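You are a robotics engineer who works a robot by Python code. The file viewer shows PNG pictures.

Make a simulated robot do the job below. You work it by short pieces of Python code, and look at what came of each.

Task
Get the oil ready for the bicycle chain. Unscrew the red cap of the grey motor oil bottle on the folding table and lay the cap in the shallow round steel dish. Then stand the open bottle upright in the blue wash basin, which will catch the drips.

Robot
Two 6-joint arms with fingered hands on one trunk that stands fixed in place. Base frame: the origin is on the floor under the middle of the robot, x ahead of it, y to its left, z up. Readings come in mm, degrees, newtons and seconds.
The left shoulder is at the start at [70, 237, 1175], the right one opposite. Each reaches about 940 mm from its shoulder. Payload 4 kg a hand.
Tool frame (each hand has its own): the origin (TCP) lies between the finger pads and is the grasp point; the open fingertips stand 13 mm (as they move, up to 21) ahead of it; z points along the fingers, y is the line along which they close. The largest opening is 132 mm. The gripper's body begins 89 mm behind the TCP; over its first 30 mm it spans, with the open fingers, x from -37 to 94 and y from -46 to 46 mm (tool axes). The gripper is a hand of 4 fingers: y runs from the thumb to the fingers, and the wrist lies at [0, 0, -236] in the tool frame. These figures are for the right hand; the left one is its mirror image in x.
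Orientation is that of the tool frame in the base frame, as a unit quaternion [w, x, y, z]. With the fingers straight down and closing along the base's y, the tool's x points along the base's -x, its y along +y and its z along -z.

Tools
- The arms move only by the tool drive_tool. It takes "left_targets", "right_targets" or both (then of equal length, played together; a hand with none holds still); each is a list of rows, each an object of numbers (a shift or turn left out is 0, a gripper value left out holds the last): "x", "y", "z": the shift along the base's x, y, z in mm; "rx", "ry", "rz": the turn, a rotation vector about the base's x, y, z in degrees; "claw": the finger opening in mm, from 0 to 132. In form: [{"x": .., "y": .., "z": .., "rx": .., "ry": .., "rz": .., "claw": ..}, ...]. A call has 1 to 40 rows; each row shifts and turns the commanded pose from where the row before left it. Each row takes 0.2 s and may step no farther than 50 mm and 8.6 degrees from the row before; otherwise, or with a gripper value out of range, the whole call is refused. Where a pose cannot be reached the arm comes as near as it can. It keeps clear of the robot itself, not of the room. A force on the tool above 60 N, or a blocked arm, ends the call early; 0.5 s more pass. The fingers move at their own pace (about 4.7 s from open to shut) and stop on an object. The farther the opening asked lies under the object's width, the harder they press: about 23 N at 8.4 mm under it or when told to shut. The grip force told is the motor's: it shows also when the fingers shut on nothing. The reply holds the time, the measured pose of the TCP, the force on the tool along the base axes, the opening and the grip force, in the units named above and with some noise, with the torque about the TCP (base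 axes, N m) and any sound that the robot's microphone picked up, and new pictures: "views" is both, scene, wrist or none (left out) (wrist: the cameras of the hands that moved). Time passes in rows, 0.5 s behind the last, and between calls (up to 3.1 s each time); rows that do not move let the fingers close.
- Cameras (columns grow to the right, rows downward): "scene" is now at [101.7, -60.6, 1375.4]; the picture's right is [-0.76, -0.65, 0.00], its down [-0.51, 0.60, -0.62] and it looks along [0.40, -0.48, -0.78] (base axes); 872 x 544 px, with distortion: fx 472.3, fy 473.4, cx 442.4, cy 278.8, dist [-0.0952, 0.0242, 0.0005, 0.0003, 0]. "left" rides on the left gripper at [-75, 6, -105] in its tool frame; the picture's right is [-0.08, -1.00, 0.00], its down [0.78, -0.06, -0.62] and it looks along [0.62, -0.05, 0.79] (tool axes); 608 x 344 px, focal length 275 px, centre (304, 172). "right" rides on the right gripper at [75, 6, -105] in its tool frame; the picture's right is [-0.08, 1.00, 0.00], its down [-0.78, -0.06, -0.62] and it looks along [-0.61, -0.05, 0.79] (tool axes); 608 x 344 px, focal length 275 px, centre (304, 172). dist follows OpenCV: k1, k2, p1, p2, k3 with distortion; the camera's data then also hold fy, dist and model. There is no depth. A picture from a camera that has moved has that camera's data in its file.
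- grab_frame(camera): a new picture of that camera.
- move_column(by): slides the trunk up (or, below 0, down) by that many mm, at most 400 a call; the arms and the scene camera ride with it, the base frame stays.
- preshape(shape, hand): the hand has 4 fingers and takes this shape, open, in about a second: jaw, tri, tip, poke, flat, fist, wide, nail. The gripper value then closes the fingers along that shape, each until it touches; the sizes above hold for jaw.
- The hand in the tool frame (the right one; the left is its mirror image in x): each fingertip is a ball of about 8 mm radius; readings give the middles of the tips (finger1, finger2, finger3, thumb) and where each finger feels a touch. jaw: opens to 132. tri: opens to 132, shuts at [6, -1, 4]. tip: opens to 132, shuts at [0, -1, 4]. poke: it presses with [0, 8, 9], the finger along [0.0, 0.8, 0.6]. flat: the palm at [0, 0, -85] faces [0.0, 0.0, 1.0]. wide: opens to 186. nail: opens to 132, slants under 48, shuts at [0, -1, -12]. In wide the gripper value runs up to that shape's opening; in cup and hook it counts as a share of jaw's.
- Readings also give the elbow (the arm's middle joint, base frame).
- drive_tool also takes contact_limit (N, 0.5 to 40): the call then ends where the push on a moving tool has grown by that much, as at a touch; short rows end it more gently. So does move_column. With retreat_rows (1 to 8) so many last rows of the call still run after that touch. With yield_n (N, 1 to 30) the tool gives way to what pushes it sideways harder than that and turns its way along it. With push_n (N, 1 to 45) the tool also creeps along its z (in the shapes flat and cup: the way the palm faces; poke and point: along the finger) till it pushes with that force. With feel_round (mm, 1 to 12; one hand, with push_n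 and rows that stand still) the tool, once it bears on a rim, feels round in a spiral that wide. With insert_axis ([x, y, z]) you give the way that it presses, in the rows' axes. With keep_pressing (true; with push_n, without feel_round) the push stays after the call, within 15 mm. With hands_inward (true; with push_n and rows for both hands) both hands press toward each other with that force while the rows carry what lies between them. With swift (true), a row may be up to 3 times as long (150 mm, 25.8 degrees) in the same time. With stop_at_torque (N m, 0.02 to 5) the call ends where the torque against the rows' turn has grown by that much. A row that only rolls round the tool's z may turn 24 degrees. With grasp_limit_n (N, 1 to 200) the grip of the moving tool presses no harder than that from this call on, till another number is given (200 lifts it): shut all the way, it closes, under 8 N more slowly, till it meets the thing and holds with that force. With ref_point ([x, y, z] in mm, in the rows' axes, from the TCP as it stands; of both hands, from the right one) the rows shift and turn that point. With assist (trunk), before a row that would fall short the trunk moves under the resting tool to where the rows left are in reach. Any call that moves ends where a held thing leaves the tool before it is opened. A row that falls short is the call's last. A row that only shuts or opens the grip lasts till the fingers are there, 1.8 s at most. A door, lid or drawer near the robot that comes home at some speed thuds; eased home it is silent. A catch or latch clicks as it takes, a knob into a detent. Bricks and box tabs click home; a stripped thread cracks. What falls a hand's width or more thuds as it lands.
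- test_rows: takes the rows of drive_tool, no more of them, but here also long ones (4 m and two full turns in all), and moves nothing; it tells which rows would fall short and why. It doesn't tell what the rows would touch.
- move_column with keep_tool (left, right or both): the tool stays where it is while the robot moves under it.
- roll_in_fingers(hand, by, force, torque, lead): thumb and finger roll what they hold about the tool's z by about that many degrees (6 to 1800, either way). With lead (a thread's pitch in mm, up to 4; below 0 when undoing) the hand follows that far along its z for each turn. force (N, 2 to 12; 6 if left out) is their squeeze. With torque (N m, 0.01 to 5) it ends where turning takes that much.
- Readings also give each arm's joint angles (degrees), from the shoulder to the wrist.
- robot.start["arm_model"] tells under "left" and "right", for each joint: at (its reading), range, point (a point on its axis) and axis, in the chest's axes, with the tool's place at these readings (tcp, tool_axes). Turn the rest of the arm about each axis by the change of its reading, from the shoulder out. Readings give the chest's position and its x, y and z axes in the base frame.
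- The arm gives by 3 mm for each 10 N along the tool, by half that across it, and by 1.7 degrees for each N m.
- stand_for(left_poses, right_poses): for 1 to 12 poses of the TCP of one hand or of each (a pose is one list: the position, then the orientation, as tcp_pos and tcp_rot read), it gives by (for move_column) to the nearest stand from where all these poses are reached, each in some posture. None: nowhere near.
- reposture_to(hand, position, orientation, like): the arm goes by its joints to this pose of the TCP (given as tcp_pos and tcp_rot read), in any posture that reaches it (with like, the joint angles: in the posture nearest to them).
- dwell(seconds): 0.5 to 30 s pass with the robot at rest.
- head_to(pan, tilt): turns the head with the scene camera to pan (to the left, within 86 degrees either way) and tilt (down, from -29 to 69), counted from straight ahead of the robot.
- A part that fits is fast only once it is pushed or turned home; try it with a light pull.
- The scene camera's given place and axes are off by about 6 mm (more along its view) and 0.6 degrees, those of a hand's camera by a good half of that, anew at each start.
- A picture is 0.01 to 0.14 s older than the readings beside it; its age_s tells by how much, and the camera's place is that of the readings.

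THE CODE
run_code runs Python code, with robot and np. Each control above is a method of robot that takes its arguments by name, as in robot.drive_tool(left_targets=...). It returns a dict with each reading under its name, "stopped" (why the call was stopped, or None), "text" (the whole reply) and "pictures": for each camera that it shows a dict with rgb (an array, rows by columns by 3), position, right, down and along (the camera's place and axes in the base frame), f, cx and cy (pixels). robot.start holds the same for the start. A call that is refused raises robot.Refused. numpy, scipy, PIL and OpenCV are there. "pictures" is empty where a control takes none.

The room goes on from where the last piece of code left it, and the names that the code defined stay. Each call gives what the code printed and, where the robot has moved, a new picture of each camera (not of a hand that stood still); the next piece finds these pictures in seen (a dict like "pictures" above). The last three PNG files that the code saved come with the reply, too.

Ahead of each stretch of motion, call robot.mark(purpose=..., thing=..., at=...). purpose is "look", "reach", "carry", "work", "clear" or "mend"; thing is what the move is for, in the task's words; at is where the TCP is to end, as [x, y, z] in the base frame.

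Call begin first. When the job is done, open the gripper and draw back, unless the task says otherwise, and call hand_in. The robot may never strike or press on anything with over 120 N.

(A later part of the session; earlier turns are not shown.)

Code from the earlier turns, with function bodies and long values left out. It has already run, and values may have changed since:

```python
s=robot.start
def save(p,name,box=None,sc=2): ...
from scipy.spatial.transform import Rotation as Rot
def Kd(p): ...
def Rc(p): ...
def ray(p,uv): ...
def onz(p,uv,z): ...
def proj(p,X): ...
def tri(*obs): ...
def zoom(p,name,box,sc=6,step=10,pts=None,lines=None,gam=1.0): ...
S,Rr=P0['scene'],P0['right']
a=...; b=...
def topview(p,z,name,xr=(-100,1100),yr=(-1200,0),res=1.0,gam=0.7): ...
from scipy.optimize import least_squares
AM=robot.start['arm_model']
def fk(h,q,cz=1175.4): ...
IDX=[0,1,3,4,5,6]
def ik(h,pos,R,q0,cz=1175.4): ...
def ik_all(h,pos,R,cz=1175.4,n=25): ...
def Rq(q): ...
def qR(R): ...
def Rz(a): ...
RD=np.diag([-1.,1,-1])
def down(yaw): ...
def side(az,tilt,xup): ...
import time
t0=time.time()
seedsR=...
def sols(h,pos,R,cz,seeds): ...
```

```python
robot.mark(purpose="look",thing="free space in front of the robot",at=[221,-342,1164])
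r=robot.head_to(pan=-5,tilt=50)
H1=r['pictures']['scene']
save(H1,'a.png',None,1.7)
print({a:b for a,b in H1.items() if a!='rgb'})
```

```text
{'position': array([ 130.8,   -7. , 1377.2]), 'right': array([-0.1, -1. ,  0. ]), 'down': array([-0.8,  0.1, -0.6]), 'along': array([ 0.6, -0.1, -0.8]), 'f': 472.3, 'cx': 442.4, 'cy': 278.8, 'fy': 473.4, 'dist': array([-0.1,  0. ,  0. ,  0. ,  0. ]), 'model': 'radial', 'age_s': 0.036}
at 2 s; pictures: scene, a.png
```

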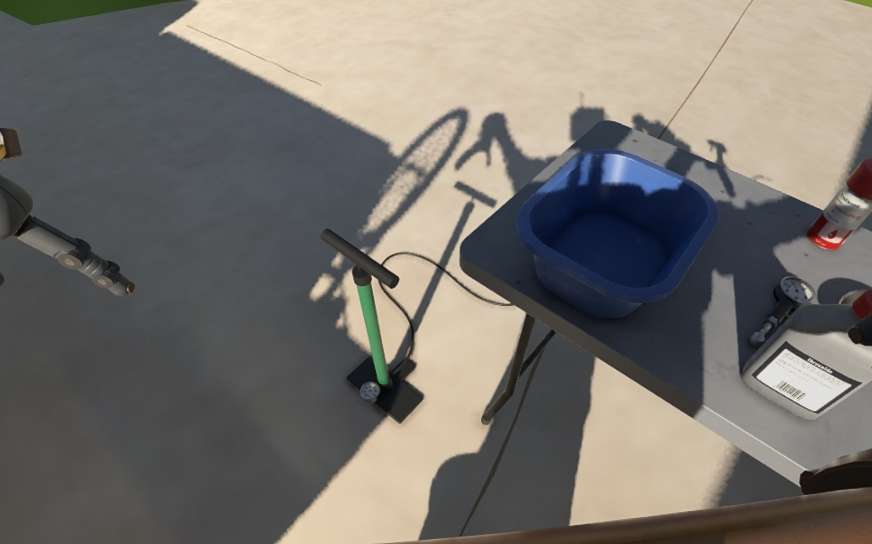

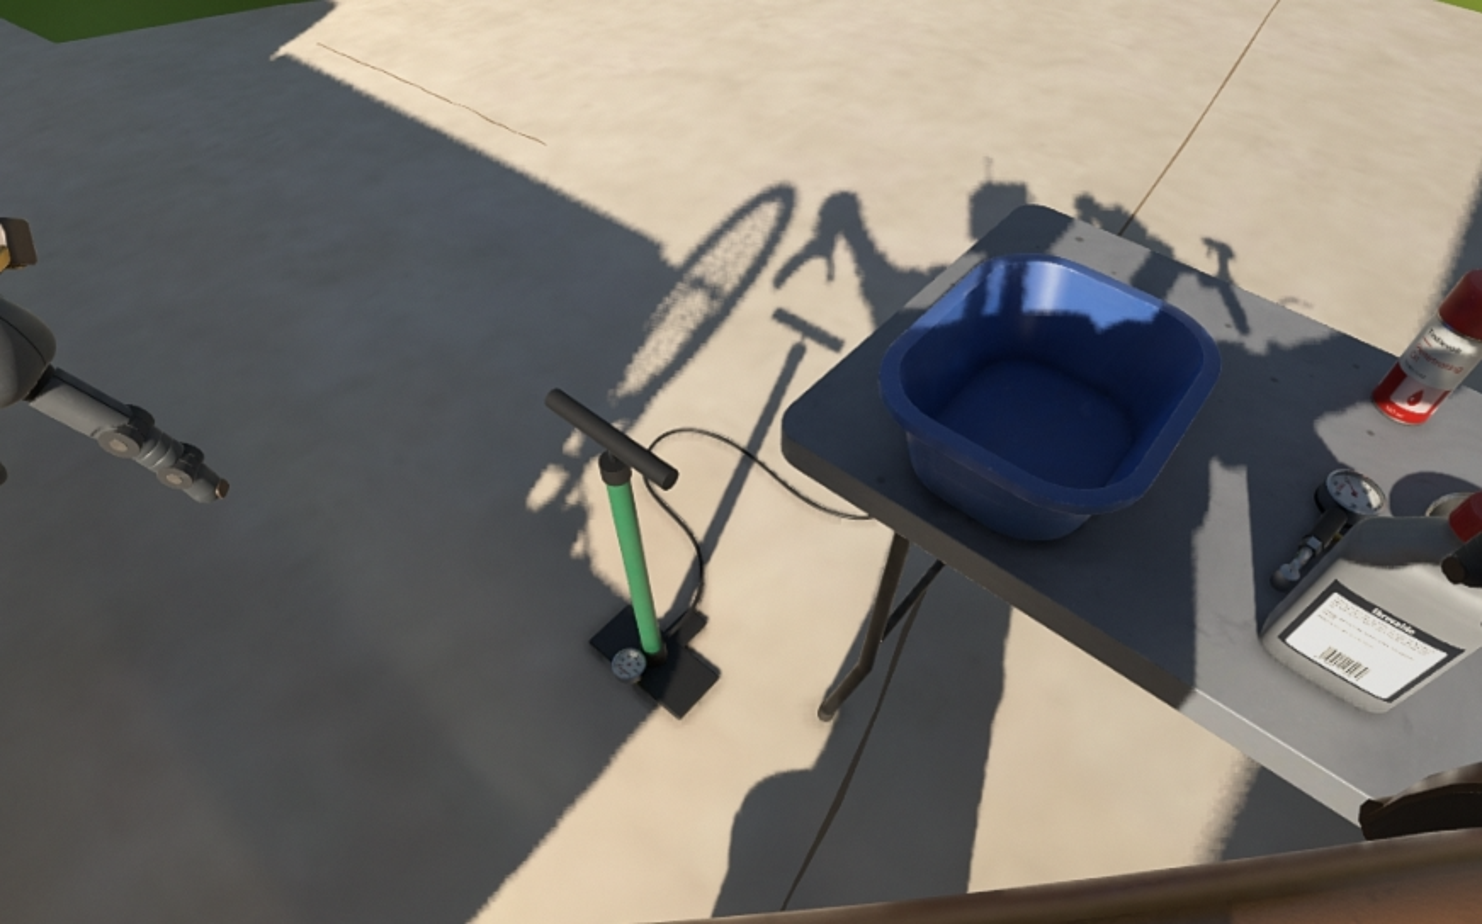

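```python
pb=onz(H1,(385,385),10); print('pump base',pb)
for z in (550,600,650,700): print(z,onz(H1,(360,258),z),onz(H1,(325,234),z),onz(H1,(394,282),z))
R0=np.array([[0,1.,0],[1,0,0],[0,0,-1]])
def Ry(a): a=np.radians(a);c,s=np.cos(a),np.sin(a);return np.array([[c,0,s],[0,1,0],[-s,0,c]])
def Rx(a): a=np.radians(a);c,s=np.cos(a),np.sin(a);return np.array([[1,0,0],[0,c,-s],[0,s,c]])
def Rz(a): a=np.radians(a);c,s=np.cos(a),np.sin(a);return np.array([[c,-s,0],[s,c,0],[0,0,1]])
wrap=lambda a:(a+180)%360-180
U=np.array([31.3,0,-358.4]);F=np.array([-31.3,0,-341.6])
def aik(h,pos,R,cz):
    sg=1 if h=='left' else -1
    w=np.array(pos,float)-236.3*R[:,2]-np.array([69.7,sg*236.7,cz+.3]); d=np.linalg.norm(w)
    L1,L2=np.linalg.norm(U),np.linalg.norm(F)
    c=(d*d-L1*L1-L2*L2)/(2*L1*L2)
    if abs(c)>1: return []
    q4=np.degrees(np.arccos(c)+np.arctan2(31.3,358.4)+np.arctan2(31.3,341.6))
    v=U+Ry(-q4)@F; a=-v[2]
    if abs(w[1])>a: return []
    out=[]
    q2a=np.degrees(np.arcsin(sg*w[1]/a))
    for q2 in (q2a,180-q2a):
        v2=Rx(sg*q2)@v
        q1=wrap(np.degrees(np.arctan2(w[2],w[0])-np.arctan2(v2[2],v2[0])))
        M=(Ry(-q1)@Rx(sg*q2)@Ry(-q4)).T@R@R0.T
        b=np.degrees(np.arccos(np.clip(M[2,2],-1,1)));al=np.degrees(np.arctan2(M[1,2],M[0,2]));g=np.degrees(np.arctan2(M[2,1],-M[2,0]))
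        for A,B,G in ((al,b,g),(al+180,-b,g+180)):
            q=np.array([q1,q2,0,q4,wrap(sg*A),-B,wrap(sg*G)])
            out.append(q)
    return out
RNG=np.array(AM['left']['range'])
def marg(q,no7=False):
    I=IDX[:-1] if no7 else IDX
    return float(np.min(np.minimum(q-RNG[:,0],RNG[:,1]-q)[I]))
def good(h,pos,R,cz,m=0,no7=False): return [np.round(q).astype(int).tolist() for q in aik(h,pos,R,cz) if marg(q,no7)>=m]
print(good('right',s['right_tcp_pos'],Rq(s['right_tcp_rot']),1175.4),good('left',s['left_tcp_pos'],Rq(s['left_tcp_rot']),1175.4))
cz=1455
for y in (-550,-500,-450,-400,-350,-300,-250,-200,-150,-100,-50):
    row=[]
    for x in (300,350,400,450,500,550,600,650,700):
        zs=[z for z in range(700,1200,5) if [q for q in good('right',[x,y,z],down(45),cz,3,True) if q[1]<85]]
        row.append((min(zs),max(zs)) if zs else None)
    print(y,row)
```

```text
pump base [848.5 115.   10. ]
550 [902.9 123.1 550. ] [992.5 213.2 550. ] [821.8  43.7 550. ]
600 [856.3 115.3 600. ] [940.4 199.9 600. ] [780.1  40.7 600. ]
650 [809.6 107.4 650. ] [888.3 186.6 650. ] [738.3  37.6 650. ]
700 [762.9  99.5 700. ] [836.2 173.3 700. ] [696.5  34.5 700. ]
[[49, 108, 0, 141, 139, -108, -38], [49, 108, 0, 141, -41, 108, 142]] [[-12, 141, 0, 121, 131, -55, 114], [-12, 141, 0, 121, -49, 55, -66]]
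-550 [(700, 925), (700, 970), (700, 1045), (720, 1195), (765, 1145), (815, 1115), (885, 1130), (980, 1185), None]
-500 [(700, 935), (700, 985), (700, 1070), (700, 1195), (730, 1105), (780, 1085), (845, 1100), (925, 1145), (1055, 1195)]
-450 [(700, 960), (700, 1020), (700, 1125), (700, 1135), (710, 1065), (755, 1055), (815, 1070), (885, 1115), (995, 1195)]
-400 [(700, 1005), (700, 1075), (700, 1195), (700, 1045), (700, 1025), (735, 1030), (790, 1050), (860, 1090), (955, 1160)]
-350 [(700, 1070), (700, 1195), (700, 1015), (700, 995), (700, 995), (720, 1010), (775, 1035), (840, 1075), (930, 1140)]
-300 [(700, 1015), (700, 985), (700, 970), (700, 970), (700, 980), (710, 995), (765, 1025), (830, 1065), (915, 1125)]
-250 [(700, 970), (700, 960), (700, 955), (700, 960), (700, 970), (710, 990), (760, 1020), (825, 1060), (910, 1120)]
-200 [(700, 980), (700, 965), (700, 960), (700, 965), (700, 975), (710, 990), (760, 1020), (825, 1060), (915, 1120)]
-150 [(700, 855), (700, 890), (700, 940), (700, 980), (700, 985), (715, 1000), (770, 1025), (835, 1070), (925, 1130)]
-100 [(700, 740), (700, 770), (700, 805), (700, 850), (700, 910), (725, 995), (780, 1040), (850, 1080), (940, 1145)]
-50 [None, None, (700, 710), (700, 745), (700, 795), (745, 850), (800, 930), (870, 1050), (975, 1175)]
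at 2 s; pictures: none, as the robot has not moved
```

```python
for az in (-90,-75,-60):
  for tl in (15,25,35):
    for xu in (1,-1):
        R=side(az,tl,xu); pos=np.array([420,-175,820])-15*side(az,0,1)[:,2]
        print(az,tl,xu,'xz',round(R[2,0],1),good('left',pos,R,1455),good('left',pos,R,1300))
print(robot.stand_for(left_poses=[[420,-160,820]+qR(side(-85,25,1))],right_poses=[[420,-175,945]+qR(down(120))])['text'])
print(robot.stand_for(left_poses=[[420,-160,820]+qR(side(-85,25,-1))],right_poses=[[420,-175,945]+qR(down(120))])['text'])
q0=np.array(s['right_joint angles'])
for yaw in (110,135,180,225):
  for pos in ([410,-515,1075],):
    g=good('right',pos,down(yaw),1455);print(yaw,pos,g,good('right',[383,-537,963],down(yaw),1455),good('right',[420,-175,945],down(yaw+53),1455))
q1=np.array([q for q in aik('right',[410,-515,1075],down(115),1455) if marg(q)>0 and q[5]<0 and q[1]<90][0])
a,b=fk('right',q0,1455)[0],fk('right',q1,1455)[0]
for t in np.linspace(0,1,11):
    p,R,pts=fk('right',q0+(q1-q0)*t,1455); e=(b-a)/np.linalg.norm(b-a)
    print(round(t,1),p,np.round(R[:,2],2).tolist(),round(np.linalg.norm(np.cross(p-a,e))),pts[3])
```

```text
-90 15 1 xz 1.0 [[17, -15, 0, 29, 71, -67, 140], [17, -15, 0, 29, -109, 67, -40]] [[-2, -22, 0, 81, 53, -84, 171], [-2, -22, 0, 81, -127, 84, -9]]
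-90 15 -1 xz -1.0 [[17, -15, 0, 29, 71, -67, -40], [17, -15, 0, 29, -109, 67, 140]] [[-2, -22, 0, 81, 53, -84, -9], [-2, -22, 0, 81, -127, 84, 171]]
-90 25 1 xz 0.9 [[9, -17, 0, 48, 54, -66, 155], [9, -17, 0, 48, -126, 66, -25]] []
-90 25 -1 xz -0.9 [[9, -17, 0, 48, 54, -66, -25], [9, -17, 0, 48, -126, 66, 155]] []
-90 35 1 xz 0.8 [[5, -21, 0, 58, 38, -67, 165], [5, -21, 0, 58, -142, 67, -15]] []
-90 35 -1 xz -0.8 [[5, -21, 0, 58, 38, -67, -15], [5, -21, 0, 58, -142, 67, 165]] []
-75 15 1 xz 1.0 [[2, -17, 0, 48, 74, -58, 144], [2, -17, 0, 48, -106, 58, -36]] []
-75 15 -1 xz -1.0 [[2, -17, 0, 48, 74, -58, -36], [2, -17, 0, 48, -106, 58, 144]] []
-75 25 1 xz 0.9 [[-2, -20, 0, 60, 56, -56, 159], [-2, -20, 0, 60, -124, 56, -21]] []
-75 25 -1 xz -0.9 [[-2, -20, 0, 60, 56, -56, -21], [-2, -20, 0, 60, -124, 56, 159]] []
-75 35 1 xz 0.8 [] []
-75 35 -1 xz -0.8 [] []
-60 15 1 xz 1.0 [[-7, -20, 0, 55, 82, -46, 140], [-7, -20, 0, 55, -98, 46, -40]] []
-60 15 -1 xz -1.0 [[-7, -20, 0, 55, 82, -46, -40], [-7, -20, 0, 55, -98, 46, 140]] []
-60 25 1 xz 0.9 [] []
-60 25 -1 xz -0.9 [] []
-60 35 1 xz 0.8 [] []
-60 35 -1 xz -0.8 [] []
by: None
by: None
110 [410, -515, 1075] [[-15, 80, 0, 108, -105, 79, -2], [-31, 100, 0, 108, -91, 58, 1]] [[-17, 63, 0, 99, 61, -77, 168], [-17, 63, 0, 99, -119, 77, -12], [-62, 117, 0, 99, -79, 25, -2]] [[-2, -13, 0, 111, -14, -108, 102]]
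135 [410, -515, 1075] [[-15, 80, 0, 108, 75, -79, 153], [-15, 80, 0, 108, -105, 79, -27], [-31, 100, 0, 108, 89, -58, 156], [-31, 100, 0, 108, -91, 58, -24]] [[-17, 63, 0, 99, 61, -77, 143], [-17, 63, 0, 99, -119, 77, -37], [-62, 117, 0, 99, 101, -25, 153], [-62, 117, 0, 99, -79, 25, -27]] [[-2, -13, 0, 111, -14, -108, 77]]
180 [410, -515, 1075] [[-15, 80, 0, 108, 75, -79, 108], [-15, 80, 0, 108, -105, 79, -72], [-31, 100, 0, 108, 89, -58, 111], [-31, 100, 0, 108, -91, 58, -69]] [[-17, 63, 0, 99, 61, -77, 98], [-17, 63, 0, 99, -119, 77, -82], [-62, 117, 0, 99, 101, -25, 108], [-62, 117, 0, 99, -79, 25, -72]] [[-2, -13, 0, 111, -14, -108, 32]]
225 [410, -515, 1075] [[-15, 80, 0, 108, 75, -79, 63], [-15, 80, 0, 108, -105, 79, -117], [-31, 100, 0, 108, 89, -58, 66], [-31, 100, 0, 108, -91, 58, -114]] [[-17, 63, 0, 99, 61, -77, 53], [-17, 63, 0, 99, -119, 77, -127], [-62, 117, 0, 99, 101, -25, 63], [-62, 117, 0, 99, -79, 25, -117]] [[-2, -13, 0, 111, -14, -108, -13]]
Traceback (most recent call last):
  File "code10", line 13, in <module>
    q1=np.array([q for q in aik('right',[410,-515,1075],down(115),1455) if marg(q)>0 and q[5]<0 and q[1]<90][0])
                ~~~~~~~~~~~~~~~~~~~~~~~~~~~~~~~~~~~~~~~~~~~~~~~~~~~~~~~~~~~~~~~~~~~~~~~~~~~~~~~~~~~~~~~~~~~~^^^
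IndexError: list index out of range
at 2 s; pictures: scene
```

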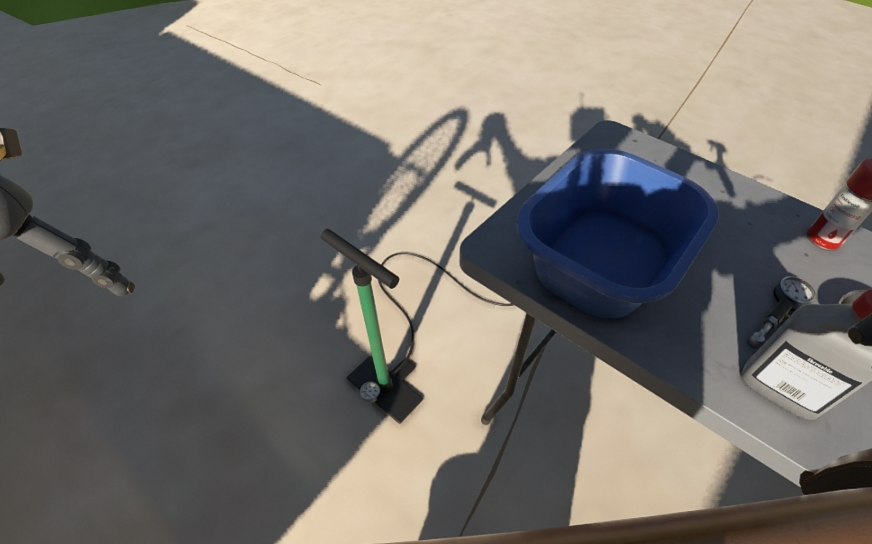

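```python
def sf(l=None,r=None):
    kw={}
    if l: kw['left_poses']=[[float(v) for v in p]+qR(R) for p,R in l]
    if r: kw['right_poses']=[[float(v) for v in p]+qR(R) for p,R in r]
    return robot.stand_for(**kw)['by']
t0=time.time()
print('cap',sf(r=[([383,-537,963],down(135))]))
print('dish',sf(r=[([450,-755,780],down(135))]))
for pos in ([420,-175,945],[480,-175,945],[520,-150,960],[550,-120,980],[420,-220,945]):
    b=sf(r=[(pos,down(150))]); print('R',pos,b,good('right',pos,down(150),1175.4+(b if b is not None else 280)))
for pos,az,tl in (([420,-160,820],-85,25),([420,-160,820],-90,15),([480,-160,820],-90,20),([520,-135,840],-90,25),([550,-105,860],-90,25),([550,-105,860],-75,25)):
    b=sf(l=[(pos,side(az,tl,1))]); print('L',pos,az,tl,b,good('left',pos,side(az,tl,1),1175.4+(b if b is not None else 280)))
print(time.time()-t0)
```

```text
cap -200.0
dish -100.0
R [420, -175, 945] None [[-2, -13, 0, 111, -14, -108, 115]]
R [480, -175, 945] None [[7, -11, 0, 100, -11, -107, 118]]
R [520, -150, 960] None [[14, -14, 0, 93, -14, -107, 119]]
R [550, -120, 980] None [[20, -17, 0, 87, -17, -107, 121], [20, -17, 0, 87, 163, 107, -59]]
R [420, -220, 945] None [[-2, -4, 0, 112, -4, -109, 119]]
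L [420, -160, 820] -85 25 None [[5, -18, 0, 52, 55, -63, 157], [5, -18, 0, 52, -125, 63, -23]]
L [420, -160, 820] -90 15 None [[17, -14, 0, 29, 71, -67, 140], [17, -14, 0, 29, -109, 67, -40]]
L [480, -160, 820] -90 20 None []
L [520, -135, 840] -90 25 -500.0 []
L [550, -105, 860] -90 25 -400.0 [[64, -20, 0, 92, 60, -114, -116], [64, -20, 0, 92, -120, 114, 64]]
L [550, -105, 860] -75 25 -500.0 [[77, -21, 0, 93, 49, -113, -102], [77, -21, 0, 93, -131, 113, 78]]
1.5588963031768799
at 2 s; pictures: scene
```

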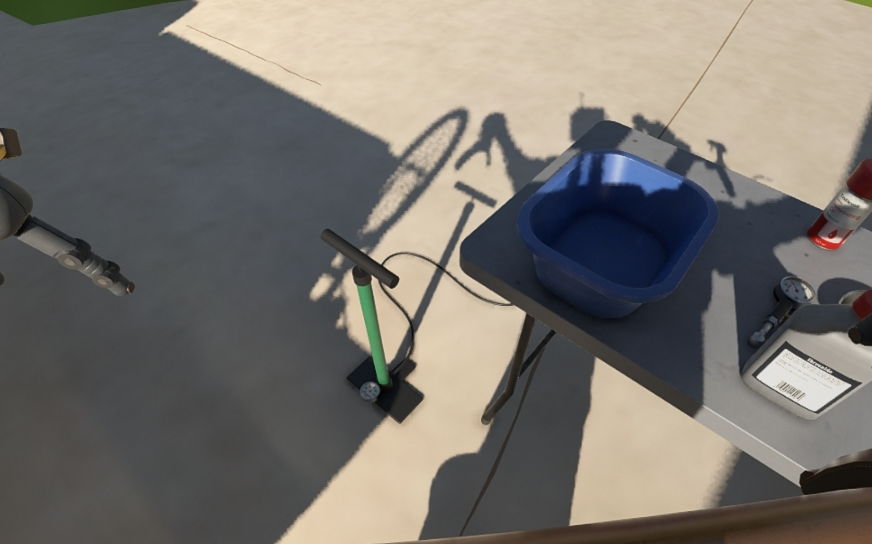

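```python
ST=dict(robot.start)
def cur(h): return np.array(ST[h+'_tcp_pos'],float),Rq(ST[h+'_tcp_rot'])
def mkrow(p0,R0_,p1,R1,claw=None):
    d=np.array(p1,float)-p0; rv=Rot.from_matrix(R1@R0_.T).as_rotvec(degrees=True)
    r=dict(x=float(d[0]),y=float(d[1]),z=float(d[2]),rx=float(rv[0]),ry=float(rv[1]),rz=float(rv[2]))
    if claw is not None: r['claw']=float(claw)
    return r
def tr(h,pos,R,cz):
    p0,Ra=cur(h); p=np.array(pos,float)-[0,0,cz-ST['chest position'][2]]
    return robot.test_rows(**{h+'_targets':[mkrow(p0,Ra,p,R)]})['text']
for pos in ([420,-175,945],[480,-175,945],[520,-150,960],[550,-120,980],[420,-220,945]):
    print('R',pos,sf(r=[(np.array(pos)-[0,0,280],down(150))]),tr('right',pos,down(150),1455))
for pos,az,tl in (([420,-160,820],-85,25),([420,-160,820],-90,15),([420,-100,820],-90,15),([420,-50,820],-90,15)):
    print('L',pos,az,tl,sf(l=[(np.array(pos)-[0,0,280],side(az,tl,1))]),tr('left',pos,side(az,tl,1),1455))
```

```text
R [420, -175, 945] 200.0 right hand would fall short: row 1 (row 1: joint 3 at its end (1 is at the shoulder); short by 536.0 mm and 143.0 degrees; the last pose is in reach with the trunk moved by 150.0 mm; with assist the robot looks for a place from which the rows are in reach)
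right fingertips at the last pose, as now bent (base frame): [[402.0, -250.0, 661.0], [382.0, -239.0, 661.0], [362.0, -227.0, 661.0], [457.0, -110.0, 662.0]]
R [480, -175, 945] 100.0 right hand would fall short: row 1 (row 1: joint 3 at its end (1 is at the shoulder); short by 554.0 mm and 141.0 degrees; the last pose is in reach with the trunk moved by 100.0 mm; with assist the robot looks for a place from which the rows are in reach)
right fingertips at the last pose, as now bent (base frame): [[462.0, -250.0, 661.0], [442.0, -239.0, 661.0], [422.0, -227.0, 661.0], [517.0, -110.0, 662.0]]
R [520, -150, 960] 200.0 right hand would fall short: row 1 (row 1: joint 3 at its end (1 is at the shoulder); short by 564.0 mm and 141.0 degrees; the last pose is in reach with the trunk moved by 200.0 mm; with assist the robot looks for a place from which the rows are in reach)
right fingertips at the last pose, as now bent (base frame): [[502.0, -225.0, 676.0], [482.0, -214.0, 676.0], [462.0, -202.0, 676.0], [557.0, -85.0, 677.0]]
R [550, -120, 980] None right hand would fall short: row 1 (row 1: joint 3 at its end (1 is at the shoulder); short by 566.0 mm and 139.0 degrees; the last pose is in reach with the trunk moved by 250.0 mm; with assist the robot looks for a place from which the rows are in reach)
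right fingertips at the last pose, as now bent (base frame): [[532.0, -195.0, 696.0], [512.0, -184.0, 696.0], [492.0, -172.0, 696.0], [587.0, -55.0, 697.0]]
R [420, -220, 945] 0.0 right hand would fall short: row 1 (row 1: joint 3 at its end (1 is at the shoulder); short by 521.0 mm and 141.0 degrees; another posture of the arm reaches the last pose; with assist the robot looks for a place from which the rows are in reach)
right fingertips at the last pose, as now bent (base frame): [[402.0, -295.0, 661.0], [382.0, -284.0, 661.0], [362.0, -272.0, 661.0], [457.0, -155.0, 662.0]]
L [420, -160, 820] -85 25 None left hand would fall short: row 1 (row 1: joint 2 at its end (1 is at the shoulder); short by 667.0 mm and 103.0 degrees; no clear posture reaches the last pose from here; with assist the robot looks for a place from which the rows are in reach)
left fingertips at the last pose, as now bent (base frame): [[345.0, -160.0, 518.0], [346.0, -170.0, 539.0], [347.0, -180.0, 560.0], [496.0, -156.0, 539.0]]
L [420, -160, 820] -90 15 None left hand would fall short: row 1 (row 1: joint 2 at its end (1 is at the shoulder); short by 668.0 mm and 104.0 degrees; no clear posture reaches the last pose from here; with assist the robot looks for a place from which the rows are in reach)
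left fingertips at the last pose, as now bent (base frame): [[346.0, -158.0, 518.0], [346.0, -164.0, 540.0], [346.0, -170.0, 562.0], [496.0, -163.0, 540.0]]
L [420, -100, 820] -90 15 None left hand would fall short: row 1 (row 1: joint 2 at its end (1 is at the shoulder); short by 616.0 mm and 102.0 degrees; no clear posture reaches the last pose from here; with assist the robot looks for a place from which the rows are in reach)
left fingertips at the last pose, as now bent (base frame): [[346.0, -98.0, 518.0], [346.0, -104.0, 540.0], [346.0, -110.0, 562.0], [496.0, -103.0, 540.0]]
L [420, -50, 820] -90 15 -200.0 left hand would fall short: row 1 (row 1: joint 2 at its end (1 is at the shoulder); short by 574.0 mm and 100.0 degrees; another posture of the arm reaches the last pose; with assist the robot looks for a place from which the rows are in reach)
left fingertips at the last pose, as now bent (base frame): [[346.0, -48.0, 518.0], [346.0, -54.0, 540.0], [346.0, -60.0, 562.0], [496.0, -53.0, 540.0]]
at 2 s; pictures: scene
```

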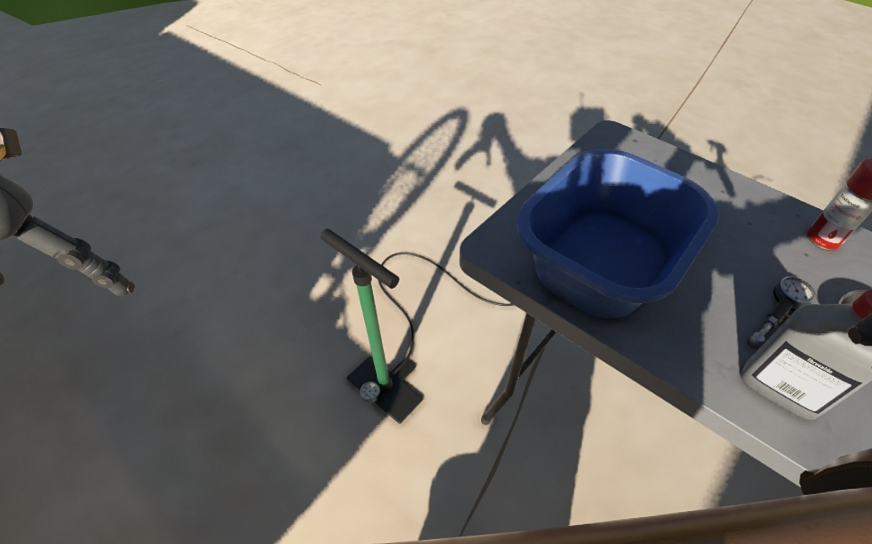

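```python
def okq(h,q):
    p,R,_=fk(h,np.array(q,float),ST['chest position'][2])
    t=tr(h,p,R,ST['chest position'][2])
    return ('another posture' in t) or ('would fall short' not in t)
t0=time.time();LIM={}
for q1 in (-10,10,20,30,40,50,60,70):
    lo,hi=-22.5,2
    if okq('left',[q1,lo,0,50,60,-60,0]): LIM[q1]=lo; continue
    for k in range(5):
        m=(lo+hi)/2
        if okq('left',[q1,m,0,50,60,-60,0]): hi=m
        else: lo=m
    LIM[q1]=hi
print(LIM,time.time()-t0)
```

```text
{-10: -8.71875, 10: -9.484375, 20: -9.484375, 30: -12.546875, 40: -15.609375, 50: -17.90625, 60: -20.203125, 70: -22.5} 12.997605085372925
at 2 s; pictures: scene
```

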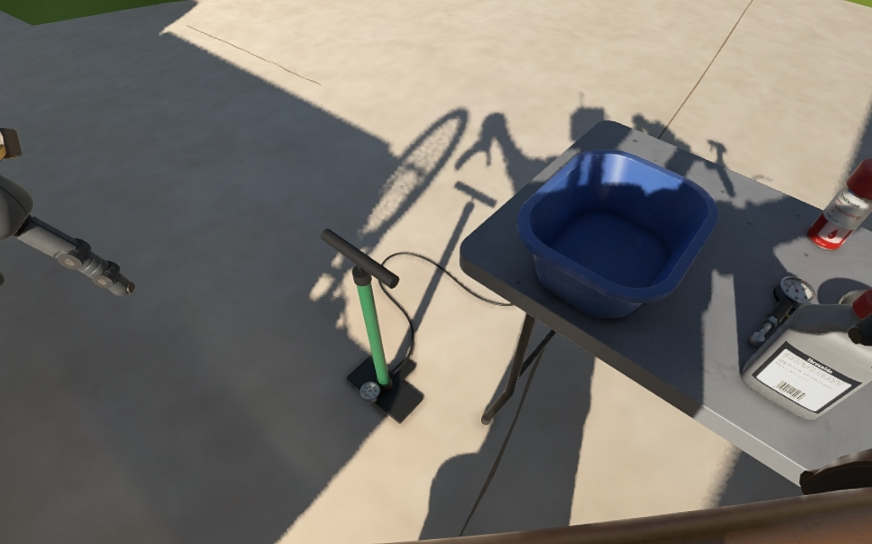

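```python
robot.mark(purpose="look",thing="room above the left arm",at=[221,-342,1164])
r=robot.head_to(pan=70,tilt=0)
H2=r['pictures']['scene']
save(H2,'a.png',None,1.7)
```

```text
at 3 s; pictures: scene, a.png
```

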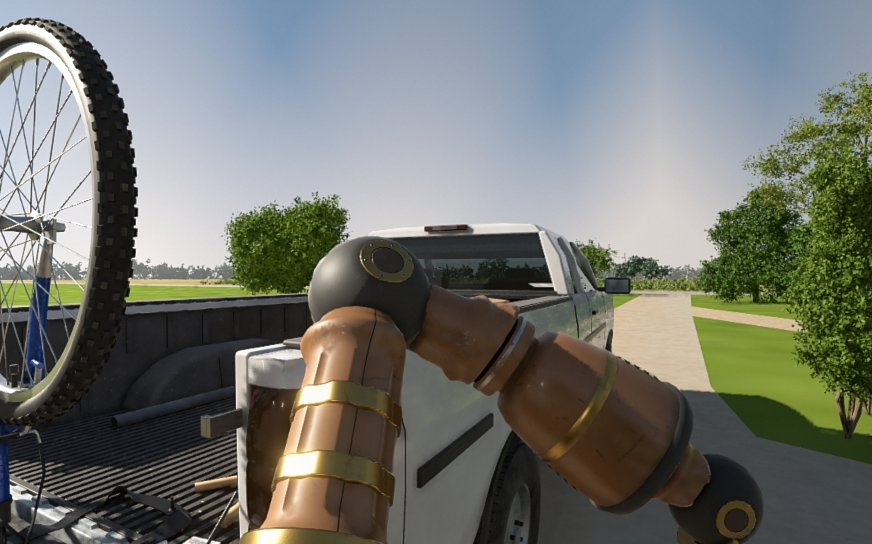

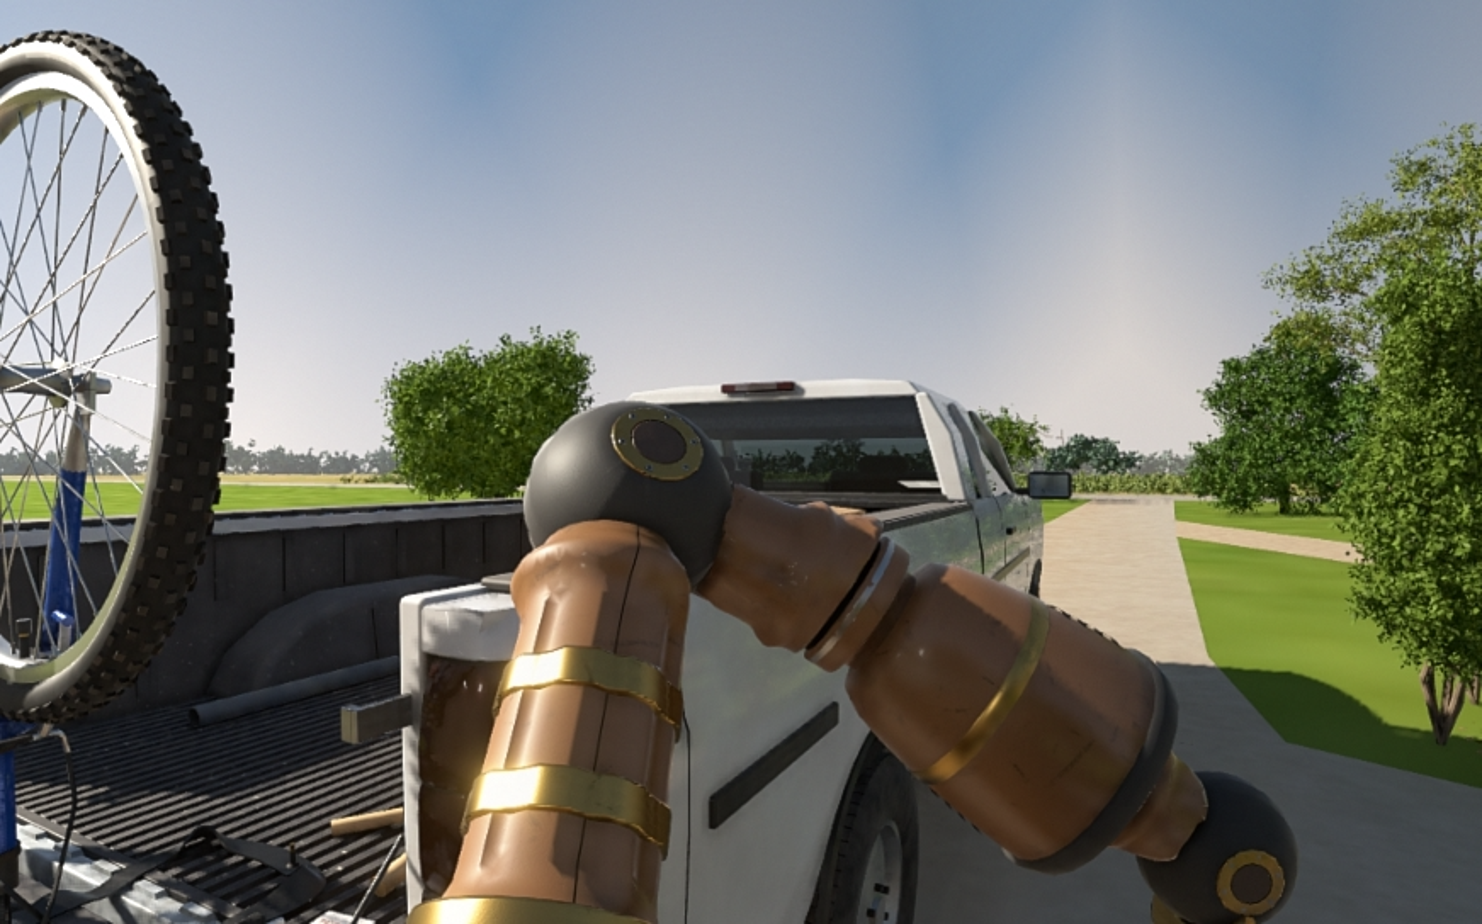

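```python
def pick(h,pos,R,cz,like):
    c=[q for q in aik(h,pos,R,cz)]
    if not c: return None
    return min(c,key=lambda q:np.abs((q-np.array(like))[:6]).sum())
LK=[-15,65,0,100,60,-80,150]
q0=np.array(s['right_joint angles'])
for pos,yaw in (([415,-515,1065],130),([405,-525,1045],128)):
    q1=pick('right',pos,down(yaw),1455,LK);print(q1)
    a,b=fk('right',q0,1455)[0],fk('right',q1,1455)[0]
    for t in np.linspace(0,1,11):
        p,R,pts=fk('right',q0+(q1-q0)*t,1455); e=(b-a)/np.linalg.norm(b-a)
        print(round(t,1),p,np.round(R[:,2],2).tolist(),round(np.linalg.norm(np.cross(p-a,e))),pts[3])
for z in (963,990,1010,1030): print(z,pick('right',[383,-537,z],down(120),1455,LK),tr('right',[383,-537,z],down(120),1455)[-330:-150])
```

```text
[-10.6  72.5   0.  106.4  70.3 -84.6 155.7]
0.0 [ 220.4 -341.9 1445.1] [0.0, 0.0, -1.0] 0 [   3.1 -575.8 1555.3]
0.1 [ 249.7 -251.8 1461.7] [-0.02, 0.45, -0.89] 90 [  28.6 -582.4 1545.7]
0.2 [ 288.5 -185.9 1516. ] [-0.01, 0.8, -0.6] 162 [  51.4 -587.7 1531.8]
0.3 [ 351.5 -164.3 1584.2] [0.11, 0.97, -0.21] 228 [  70.9 -591.6 1514. ]
0.4 [ 439.8 -193.3 1632.3] [0.36, 0.93, 0.12] 302 [  86.5 -594.  1493.1]
0.5 [ 537.6 -263.7 1629.7] [0.65, 0.71, 0.27] 372 [  97.8 -595.  1469.7]
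0.6 [ 617.9 -354.7 1562.5] [0.9, 0.4, 0.17] 408 [ 104.2 -594.6 1444.5]
0.7 [ 652.8 -440.8 1439.7] [0.98, 0.11, -0.14] 383 [ 105.8 -592.7 1418.5]
0.8 [ 625.9 -500.6 1290.9] [0.84, -0.07, -0.54] 292 [ 102.3 -589.4 1392.5]
0.9 [ 539.6 -524.  1155. ] [0.48, -0.1, -0.87] 153 [  93.8 -584.7 1367.3]
1.0 [ 414.9 -515.  1065.1] [0.0, 0.0, -1.0] 0 [  80.5 -578.5 1343.8]
[-15.2  74.5   0.  105.2  71.1 -79.3 156.9]
0.0 [ 220.4 -341.9 1445.1] [0.0, 0.0, -1.0] 0 [   3.1 -575.8 1555.3]
0.1 [ 248.6 -253.8 1460.3] [-0.04, 0.44, -0.89] 87 [  28.5 -582.1 1546.9]
0.2 [ 287.4 -188.9 1511.4] [-0.03, 0.8, -0.61] 156 [  51.2 -587.2 1534. ]
0.3 [ 351.3 -166.5 1575.4] [0.09, 0.97, -0.23] 221 [  70.5 -591.1 1517.1]
0.4 [ 440.7 -193.3 1619.2] [0.34, 0.94, 0.09] 295 [  85.8 -593.6 1497. ]
0.5 [ 539.3 -261.4 1613.2] [0.64, 0.73, 0.24] 366 [  96.5 -594.9 1474.4]
0.6 [ 619.4 -351.3 1543.9] [0.89, 0.43, 0.14] 404 [ 102.4 -594.9 1450.1]
0.7 [ 653.  -438.7 1420.3] [0.98, 0.14, -0.16] 383 [ 103.1 -593.6 1425.1]
0.8 [ 623.6 -502.1 1271.5] [0.83, -0.05, -0.55] 294 [  98.6 -591.  1400.2]
0.9 [ 533.9 -530.3 1135.5] [0.48, -0.09, -0.87] 156 [  89.1 -587.1 1376.4]
1.0 [ 405.  -525.  1045.1] [0.0, 0.0, -1.0] 0 [  74.7 -582.  1354.6]
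963 [-16.7  62.7   0.   98.7  60.7 -77.4 157.9]  shoulder); short by 533.0 mm and 117.0 degrees; another posture of the arm reaches the last pose; with assist the robot looks for a place from which the rows are in reach)
right f
990 [-19.7  69.9   0.  101.7  66.4 -74.7 161.4]  shoulder); short by 508.0 mm and 117.0 degrees; another posture of the arm reaches the last pose; with assist the robot looks for a place from which the rows are in reach)
right f
1010 [-23.4  77.4   0.  103.7  72.1 -70.2 164.3]  shoulder); short by 491.0 mm and 117.0 degrees; another posture of the arm reaches the last pose; with assist the robot looks for a place from which the rows are in reach)
right f
1030 None ); short by 474.0 mm and 117.0 degrees; the last pose is in reach with the trunk moved by 50.0 mm; with assist the robot looks for a place from which the rows are in reach)
right f
at 3 s; pictures: scene
```

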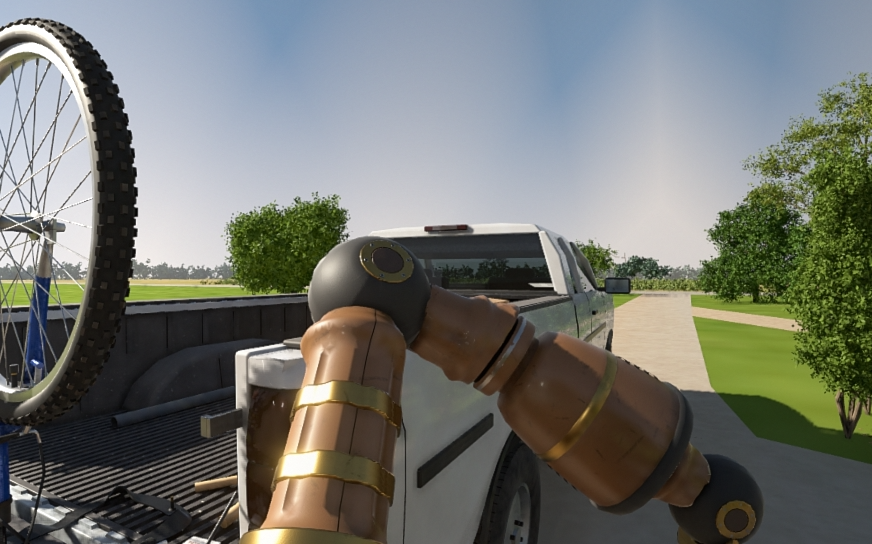

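```python
topview(S,875,'a.png',(300,900),(-700,-100),0.6,0.6);topview(H1,875,'b.png',(300,900),(-700,-100),0.6,0.6)
LK=[-15,65,0,100,-119,80,150]
q1=pick('right',[410,-520,1055],down(-52),1455,LK);print(q1)
a,b=fk('right',q0,1455)[0],fk('right',q1,1455)[0]
for t in np.linspace(0,1,6):
    p,R,pts=fk('right',q0+(q1-q0)*t,1455); e=(b-a)/np.linalg.norm(b-a)
    print(round(t,1),p,np.round(R[:,2],2).tolist(),round(np.linalg.norm(np.cross(p-a,e))),pts[3])
for lean in (25,35):
  for xu in (1,):
    print('lean',lean,xu)
    for pos,az in (([383,-537,895],41.5),([383,-537,925],41.5),([420,-515,985],10),([460,-485,1035],-20),([520,-450,1040],-48),([590,-400,1040],-55),([665,-350,1040],-55),([665,-350,900],-55),([665,-350,1040],-70)):
        print(pos,az,pick('right',pos,side(az,90-lean,xu),1455,LK))
```

```text
[ -13.    73.6    0.   105.8 -109.2   81.9  157.3]
0.0 [ 220.4 -341.9 1445.1] [0.0, 0.0, -1.0] 0 [   3.1 -575.8 1555.3]
0.2 [ 304.2 -355.8 1420.4] [0.05, 0.09, -0.99] 65 [  51.2 -587.4 1533. ]
0.4 [ 378.6 -380.5 1367. ] [0.09, 0.14, -0.99] 109 [  86.  -593.8 1495.3]
0.6 [ 430.3 -417.5 1283.7] [0.1, 0.14, -0.98] 120 [ 103.1 -594.8 1447.7]
0.8 [ 444.9 -465.5 1175.4] [0.07, 0.09, -0.99] 85 [ 100.3 -590.3 1396.9]
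1.0 [ 410.1 -520.1 1055.1] [0.0, -0.0, -1.0] 0 [  77.4 -580.5 1349.8]
lean 25 1
[383, -537, 895] 41.5 [ -26.8   61.2    0.    85.2  -91.4   45.9 -151.6]
[383, -537, 925] 41.5 [ -33.3   70.     0.    90.   -84.3   40.4 -148.9]
[420, -515, 985] 10 None
[460, -485, 1035] -20 [ -20.6   67.6    0.   116.9 -138.3   64.3  -39.1]
[520, -450, 1040] -48 [   5.2   30.6    0.   109.6 -168.2   97.7  -37. ]
[590, -400, 1040] -55 [-65.6 166.5   0.   96.9 -96.7  22.   45.1]
[665, -350, 1040] -55 [-71.3 176.    0.   80.4 -61.2  23.5  17.1]
[665, -350, 900] -55 [-93.1 176.8   0.   59.9 -61.6  22.   18.8]
[665, -350, 1040] -70 [-73.6 177.7   0.   74.1 -49.2  32.   20.1]
lean 35 1
[383, -537, 895] 41.5 [ -28.9   60.7    0.    80.2  -71.4   41.7 -170.5]
[383, -537, 925] 41.5 [ -36.    69.2    0.    85.4  -62.    36.  -170.8]
[420, -515, 985] 10 None
[460, -485, 1035] -20 [ -30.3   72.6    0.   120.6 -153.6   53.5  -23.6]
[520, -450, 1040] -48 [ -63.9  153.5    0.   113.3 -143.2   40.5   73.7]
[590, -400, 1040] -55 [ -67.7  170.9    0.   100.1 -115.5   31.    68.2]
[665, -350, 1040] -55 [-72.4 179.7   0.   83.8 -86.7  28.1  45.4]
[665, -350, 900] -55 [-94.6 179.8   0.   62.3 -87.9  27.9  46.9]
[665, -350, 1040] -70 [-75.3 181.7   0.   75.4 -65.5  36.3  38.6]
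at 3 s; pictures: a.png, b.png
```

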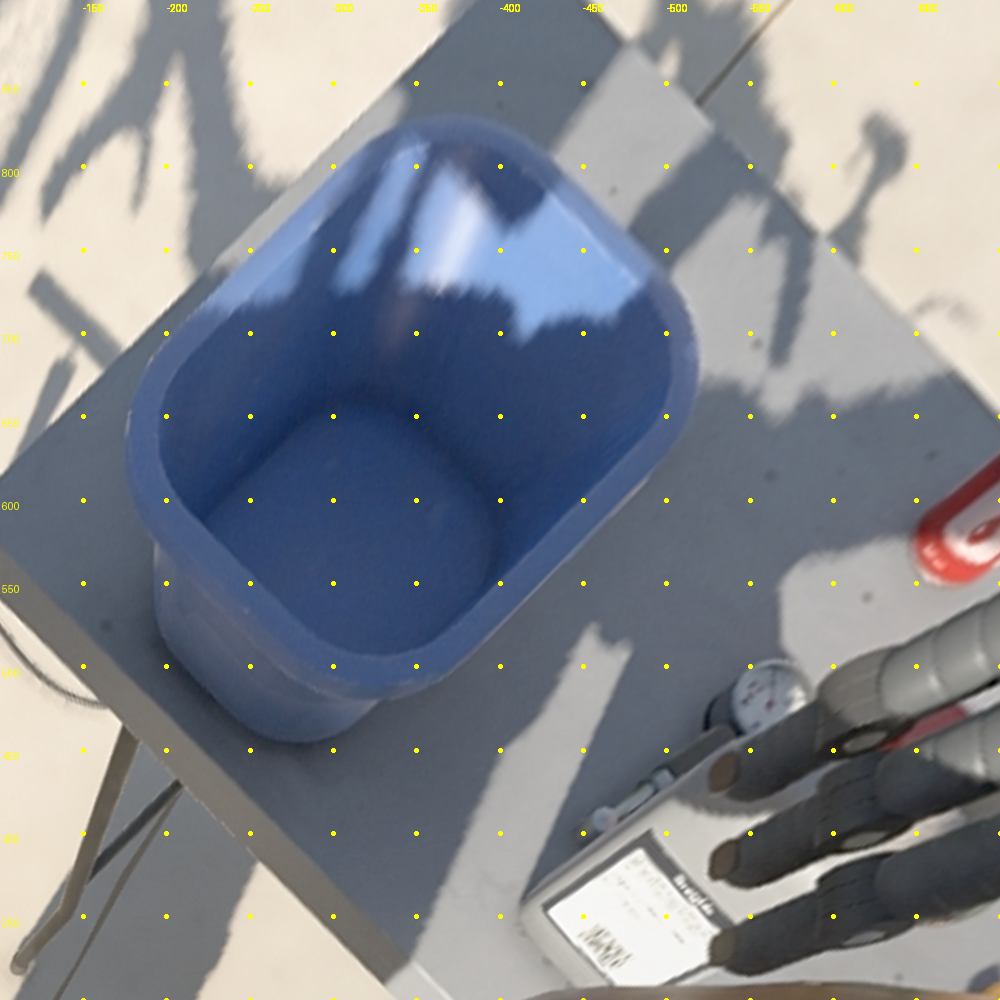

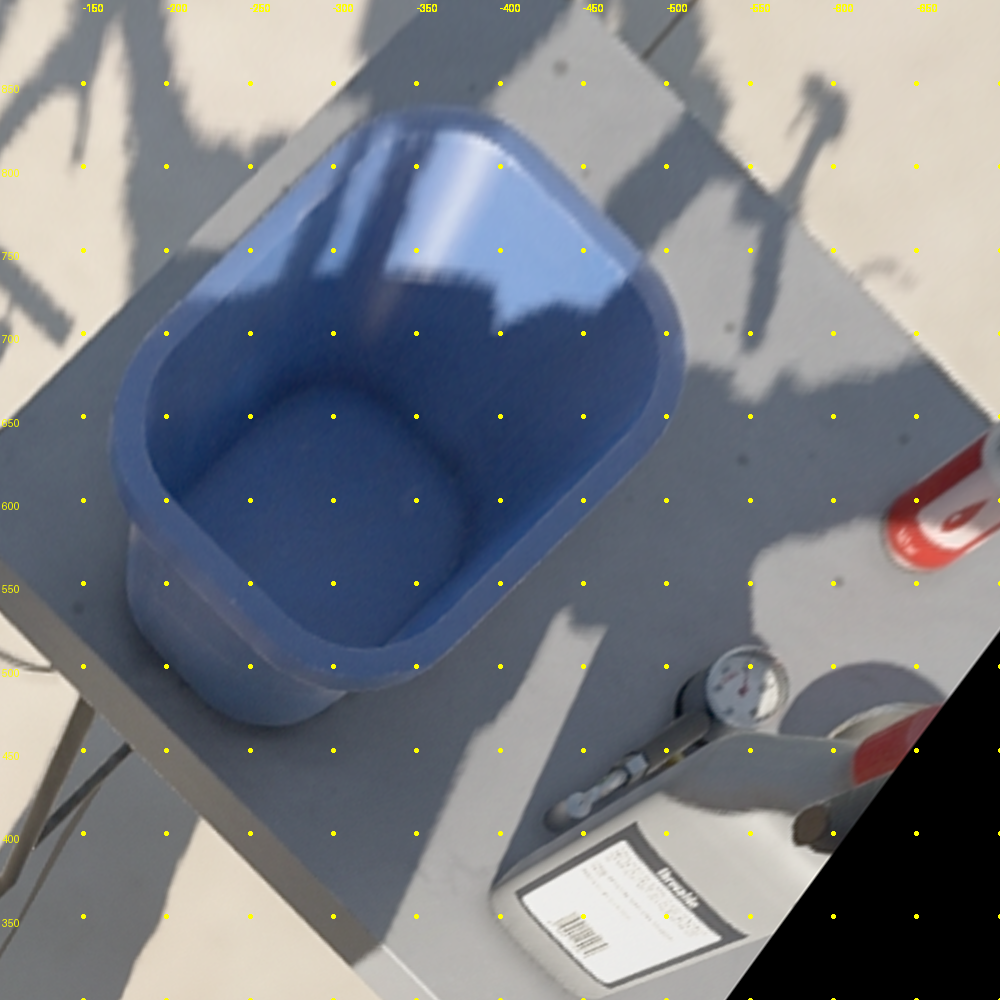

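```python
def br(pos,R,cz):
    c=[q for q in aik('right',pos,R,cz) if q[1]<=90 and q[5]>0]
    return c[0] if c else None
for lean in (15,20,25):
    print('lean',lean)
    for pos,az in (([383,-537,895],41.5),([383,-535,920],41.5),([410,-490,960],41.5),([450,-445,1030],41.5),([460,-470,1035],41.5),([520,-420,1040],41.5),([590,-385,1040],41.5),([660,-355,1040],41.5),([660,-355,900],41.5)):
        print(pos,az,br(pos,side(az,90-lean,-1),1455))
print('dish')
for cz,z in ((1455,1000),(1455,950),(1455,930),(1300,780),(1280,775)): print(cz,z,br([445,-750,z],down(-52),cz))
```

```text
lean 15
[383, -537, 895] 41.5 [ -21.8   58.5    0.    88.3 -108.7   56.8   41.2]
[383, -535, 920] 41.5 [ -25.6   64.5    0.    92.4 -104.9   54.3   45. ]
[410, -490, 960] 41.5 [ -21.8   64.8    0.   100.9 -109.8   60.5   55.2]
[450, -445, 1030] 41.5 [ -10.8   62.3    0.   108.3 -112.9   74.5   63.6]
[460, -470, 1035] 41.5 [  -9.    63.6    0.   104.1 -110.2   74.4   59.9]
[520, -420, 1040] 41.5 [   8.3   42.6    0.    99.9 -127.5   93.    56.8]
[590, -385, 1040] 41.5 [  21.6   28.4    0.    88.8 -141.7   99.2   50.5]
[660, -355, 1040] 41.5 [  33.5   19.2    0.    73.9 -152.2   97.7   45.5]
[660, -355, 900] 41.5 [  32.4   15.6    0.    52.9 -154.9   77.    37.4]
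lean 20
[383, -537, 895] 41.5 [ -24.6   60.3    0.    87.  -100.5   50.7   35.8]
[383, -535, 920] 41.5 [-29.2  66.9   0.   91.2 -96.2  47.1  39.4]
[410, -490, 960] 41.5 [ -26.9   69.1    0.   100.2 -102.1   50.6   51.9]
[450, -445, 1030] 41.5 [ -17.1   69.     0.   108.4 -106.    62.1   62.9]
[460, -470, 1035] 41.5 [ -15.2   69.9    0.   104.1 -102.6   62.6   58.6]
[520, -420, 1040] 41.5 [   4.7   46.6    0.   100.6 -121.3   85.1   57. ]
[590, -385, 1040] 41.5 [  18.8   31.4    0.    90.3 -135.5   93.7   51.3]
[660, -355, 1040] 41.5 [  30.9   21.4    0.    76.2 -146.3   93.8   46. ]
[660, -355, 900] 41.5 [  29.8   17.3    0.    55.4 -148.9   74.2   36. ]
lean 25
[383, -537, 895] 41.5 [-26.8  61.2   0.   85.2 -91.4  45.9  28.4]
[383, -535, 920] 41.5 [-32.1  68.2   0.   89.5 -86.2  41.5  31.3]
[410, -490, 960] 41.5 [-31.6  72.6   0.   99.2 -92.9  41.5  46.1]
[450, -445, 1030] 41.5 [-24.6  76.8   0.  108.1 -97.6  48.1  60.6]
[460, -470, 1035] 41.5 [-22.6  77.    0.  103.8 -93.3  49.5  55.3]
[520, -420, 1040] 41.5 [   0.8   50.4    0.   101.  -115.3   76.8   56.4]
[590, -385, 1040] 41.5 [  15.9   34.2    0.    91.4 -129.5   87.6   51.4]
[660, -355, 1040] 41.5 [  28.2   23.7    0.    78.1 -140.4   89.4   46.1]
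[660, -355, 900] 41.5 [  27.4   18.9    0.    57.  -142.7   70.9   34.1]
dish
1455 1000 [  25.2   55.1    0.    44.  -131.9   85.6  105.7]
1455 950 [  30.8   50.5    0.    31.8 -137.5   78.8  100. ]
1455 930 [  35.7   48.5    0.    23.  -140.9   74.5   96.3]
1300 780 [  34.1   49.     0.    25.7 -139.9   75.8   97.4]
1280 775 [  30.8   50.5    0.    31.8 -137.5   78.8  100. ]
at 3 s; pictures: none, as the robot has not moved
```

```python
def upd(r,h='right',show=True):
    for k,v in r.items():
        if k not in('pictures','text'): ST[k]=v
    if show:
        print('\n'.join(l for l in r['text'].split('\n') if not l.startswith('left_' if h=='right' else 'xx') and not l.startswith('chest axes')))
    return r
robot.mark(purpose="reach",thing="red cap of the motor oil bottle",at=[383,-537,963])
r=upd(robot.head_to(pan=-28,tilt=58),show=False); H3=r['pictures']['scene']
r=upd(robot.move_column(by=278))
H4=robot.grab_frame(camera='scene')['pictures']['scene']; W1=robot.grab_frame(camera='right')['pictures']['right']
save(H3,'a.png',None,1.7)
```

```text
time: 9.5
right_tcp_pos: [221.0, -342.1, 1441.9]
right_tcp_rot: [0.0, 0.0, 1.0, 0.0]
right_wrist_force: [0.1, -0.1, -0.2]
right_wrist_torque: [-0.02, 0.04, 0.0]
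right_width: 131.6
right_finger_force: 0.1
right_shape: jaw
right_fingertips: [[22.8, 73.8, 5.4], [-0.3, 73.6, 5.5], [-23.0, 74.4, 4.8], [-0.9, -74.6, 5.1]]
right_joint angles: [48.7, 108.8, 0.0, 141.4, -41.0, 107.7, 140.9]
right_elbow: [6.2, -575.4, 1550.9]
trunk travel left (down, up): [-935.0, 5.0]
chest position: [-0.6, -0.1, 1453.1]
head pan, tilt: [-28.0, 58.0]
at 10 s; pictures: scene, right, left, a.png
```

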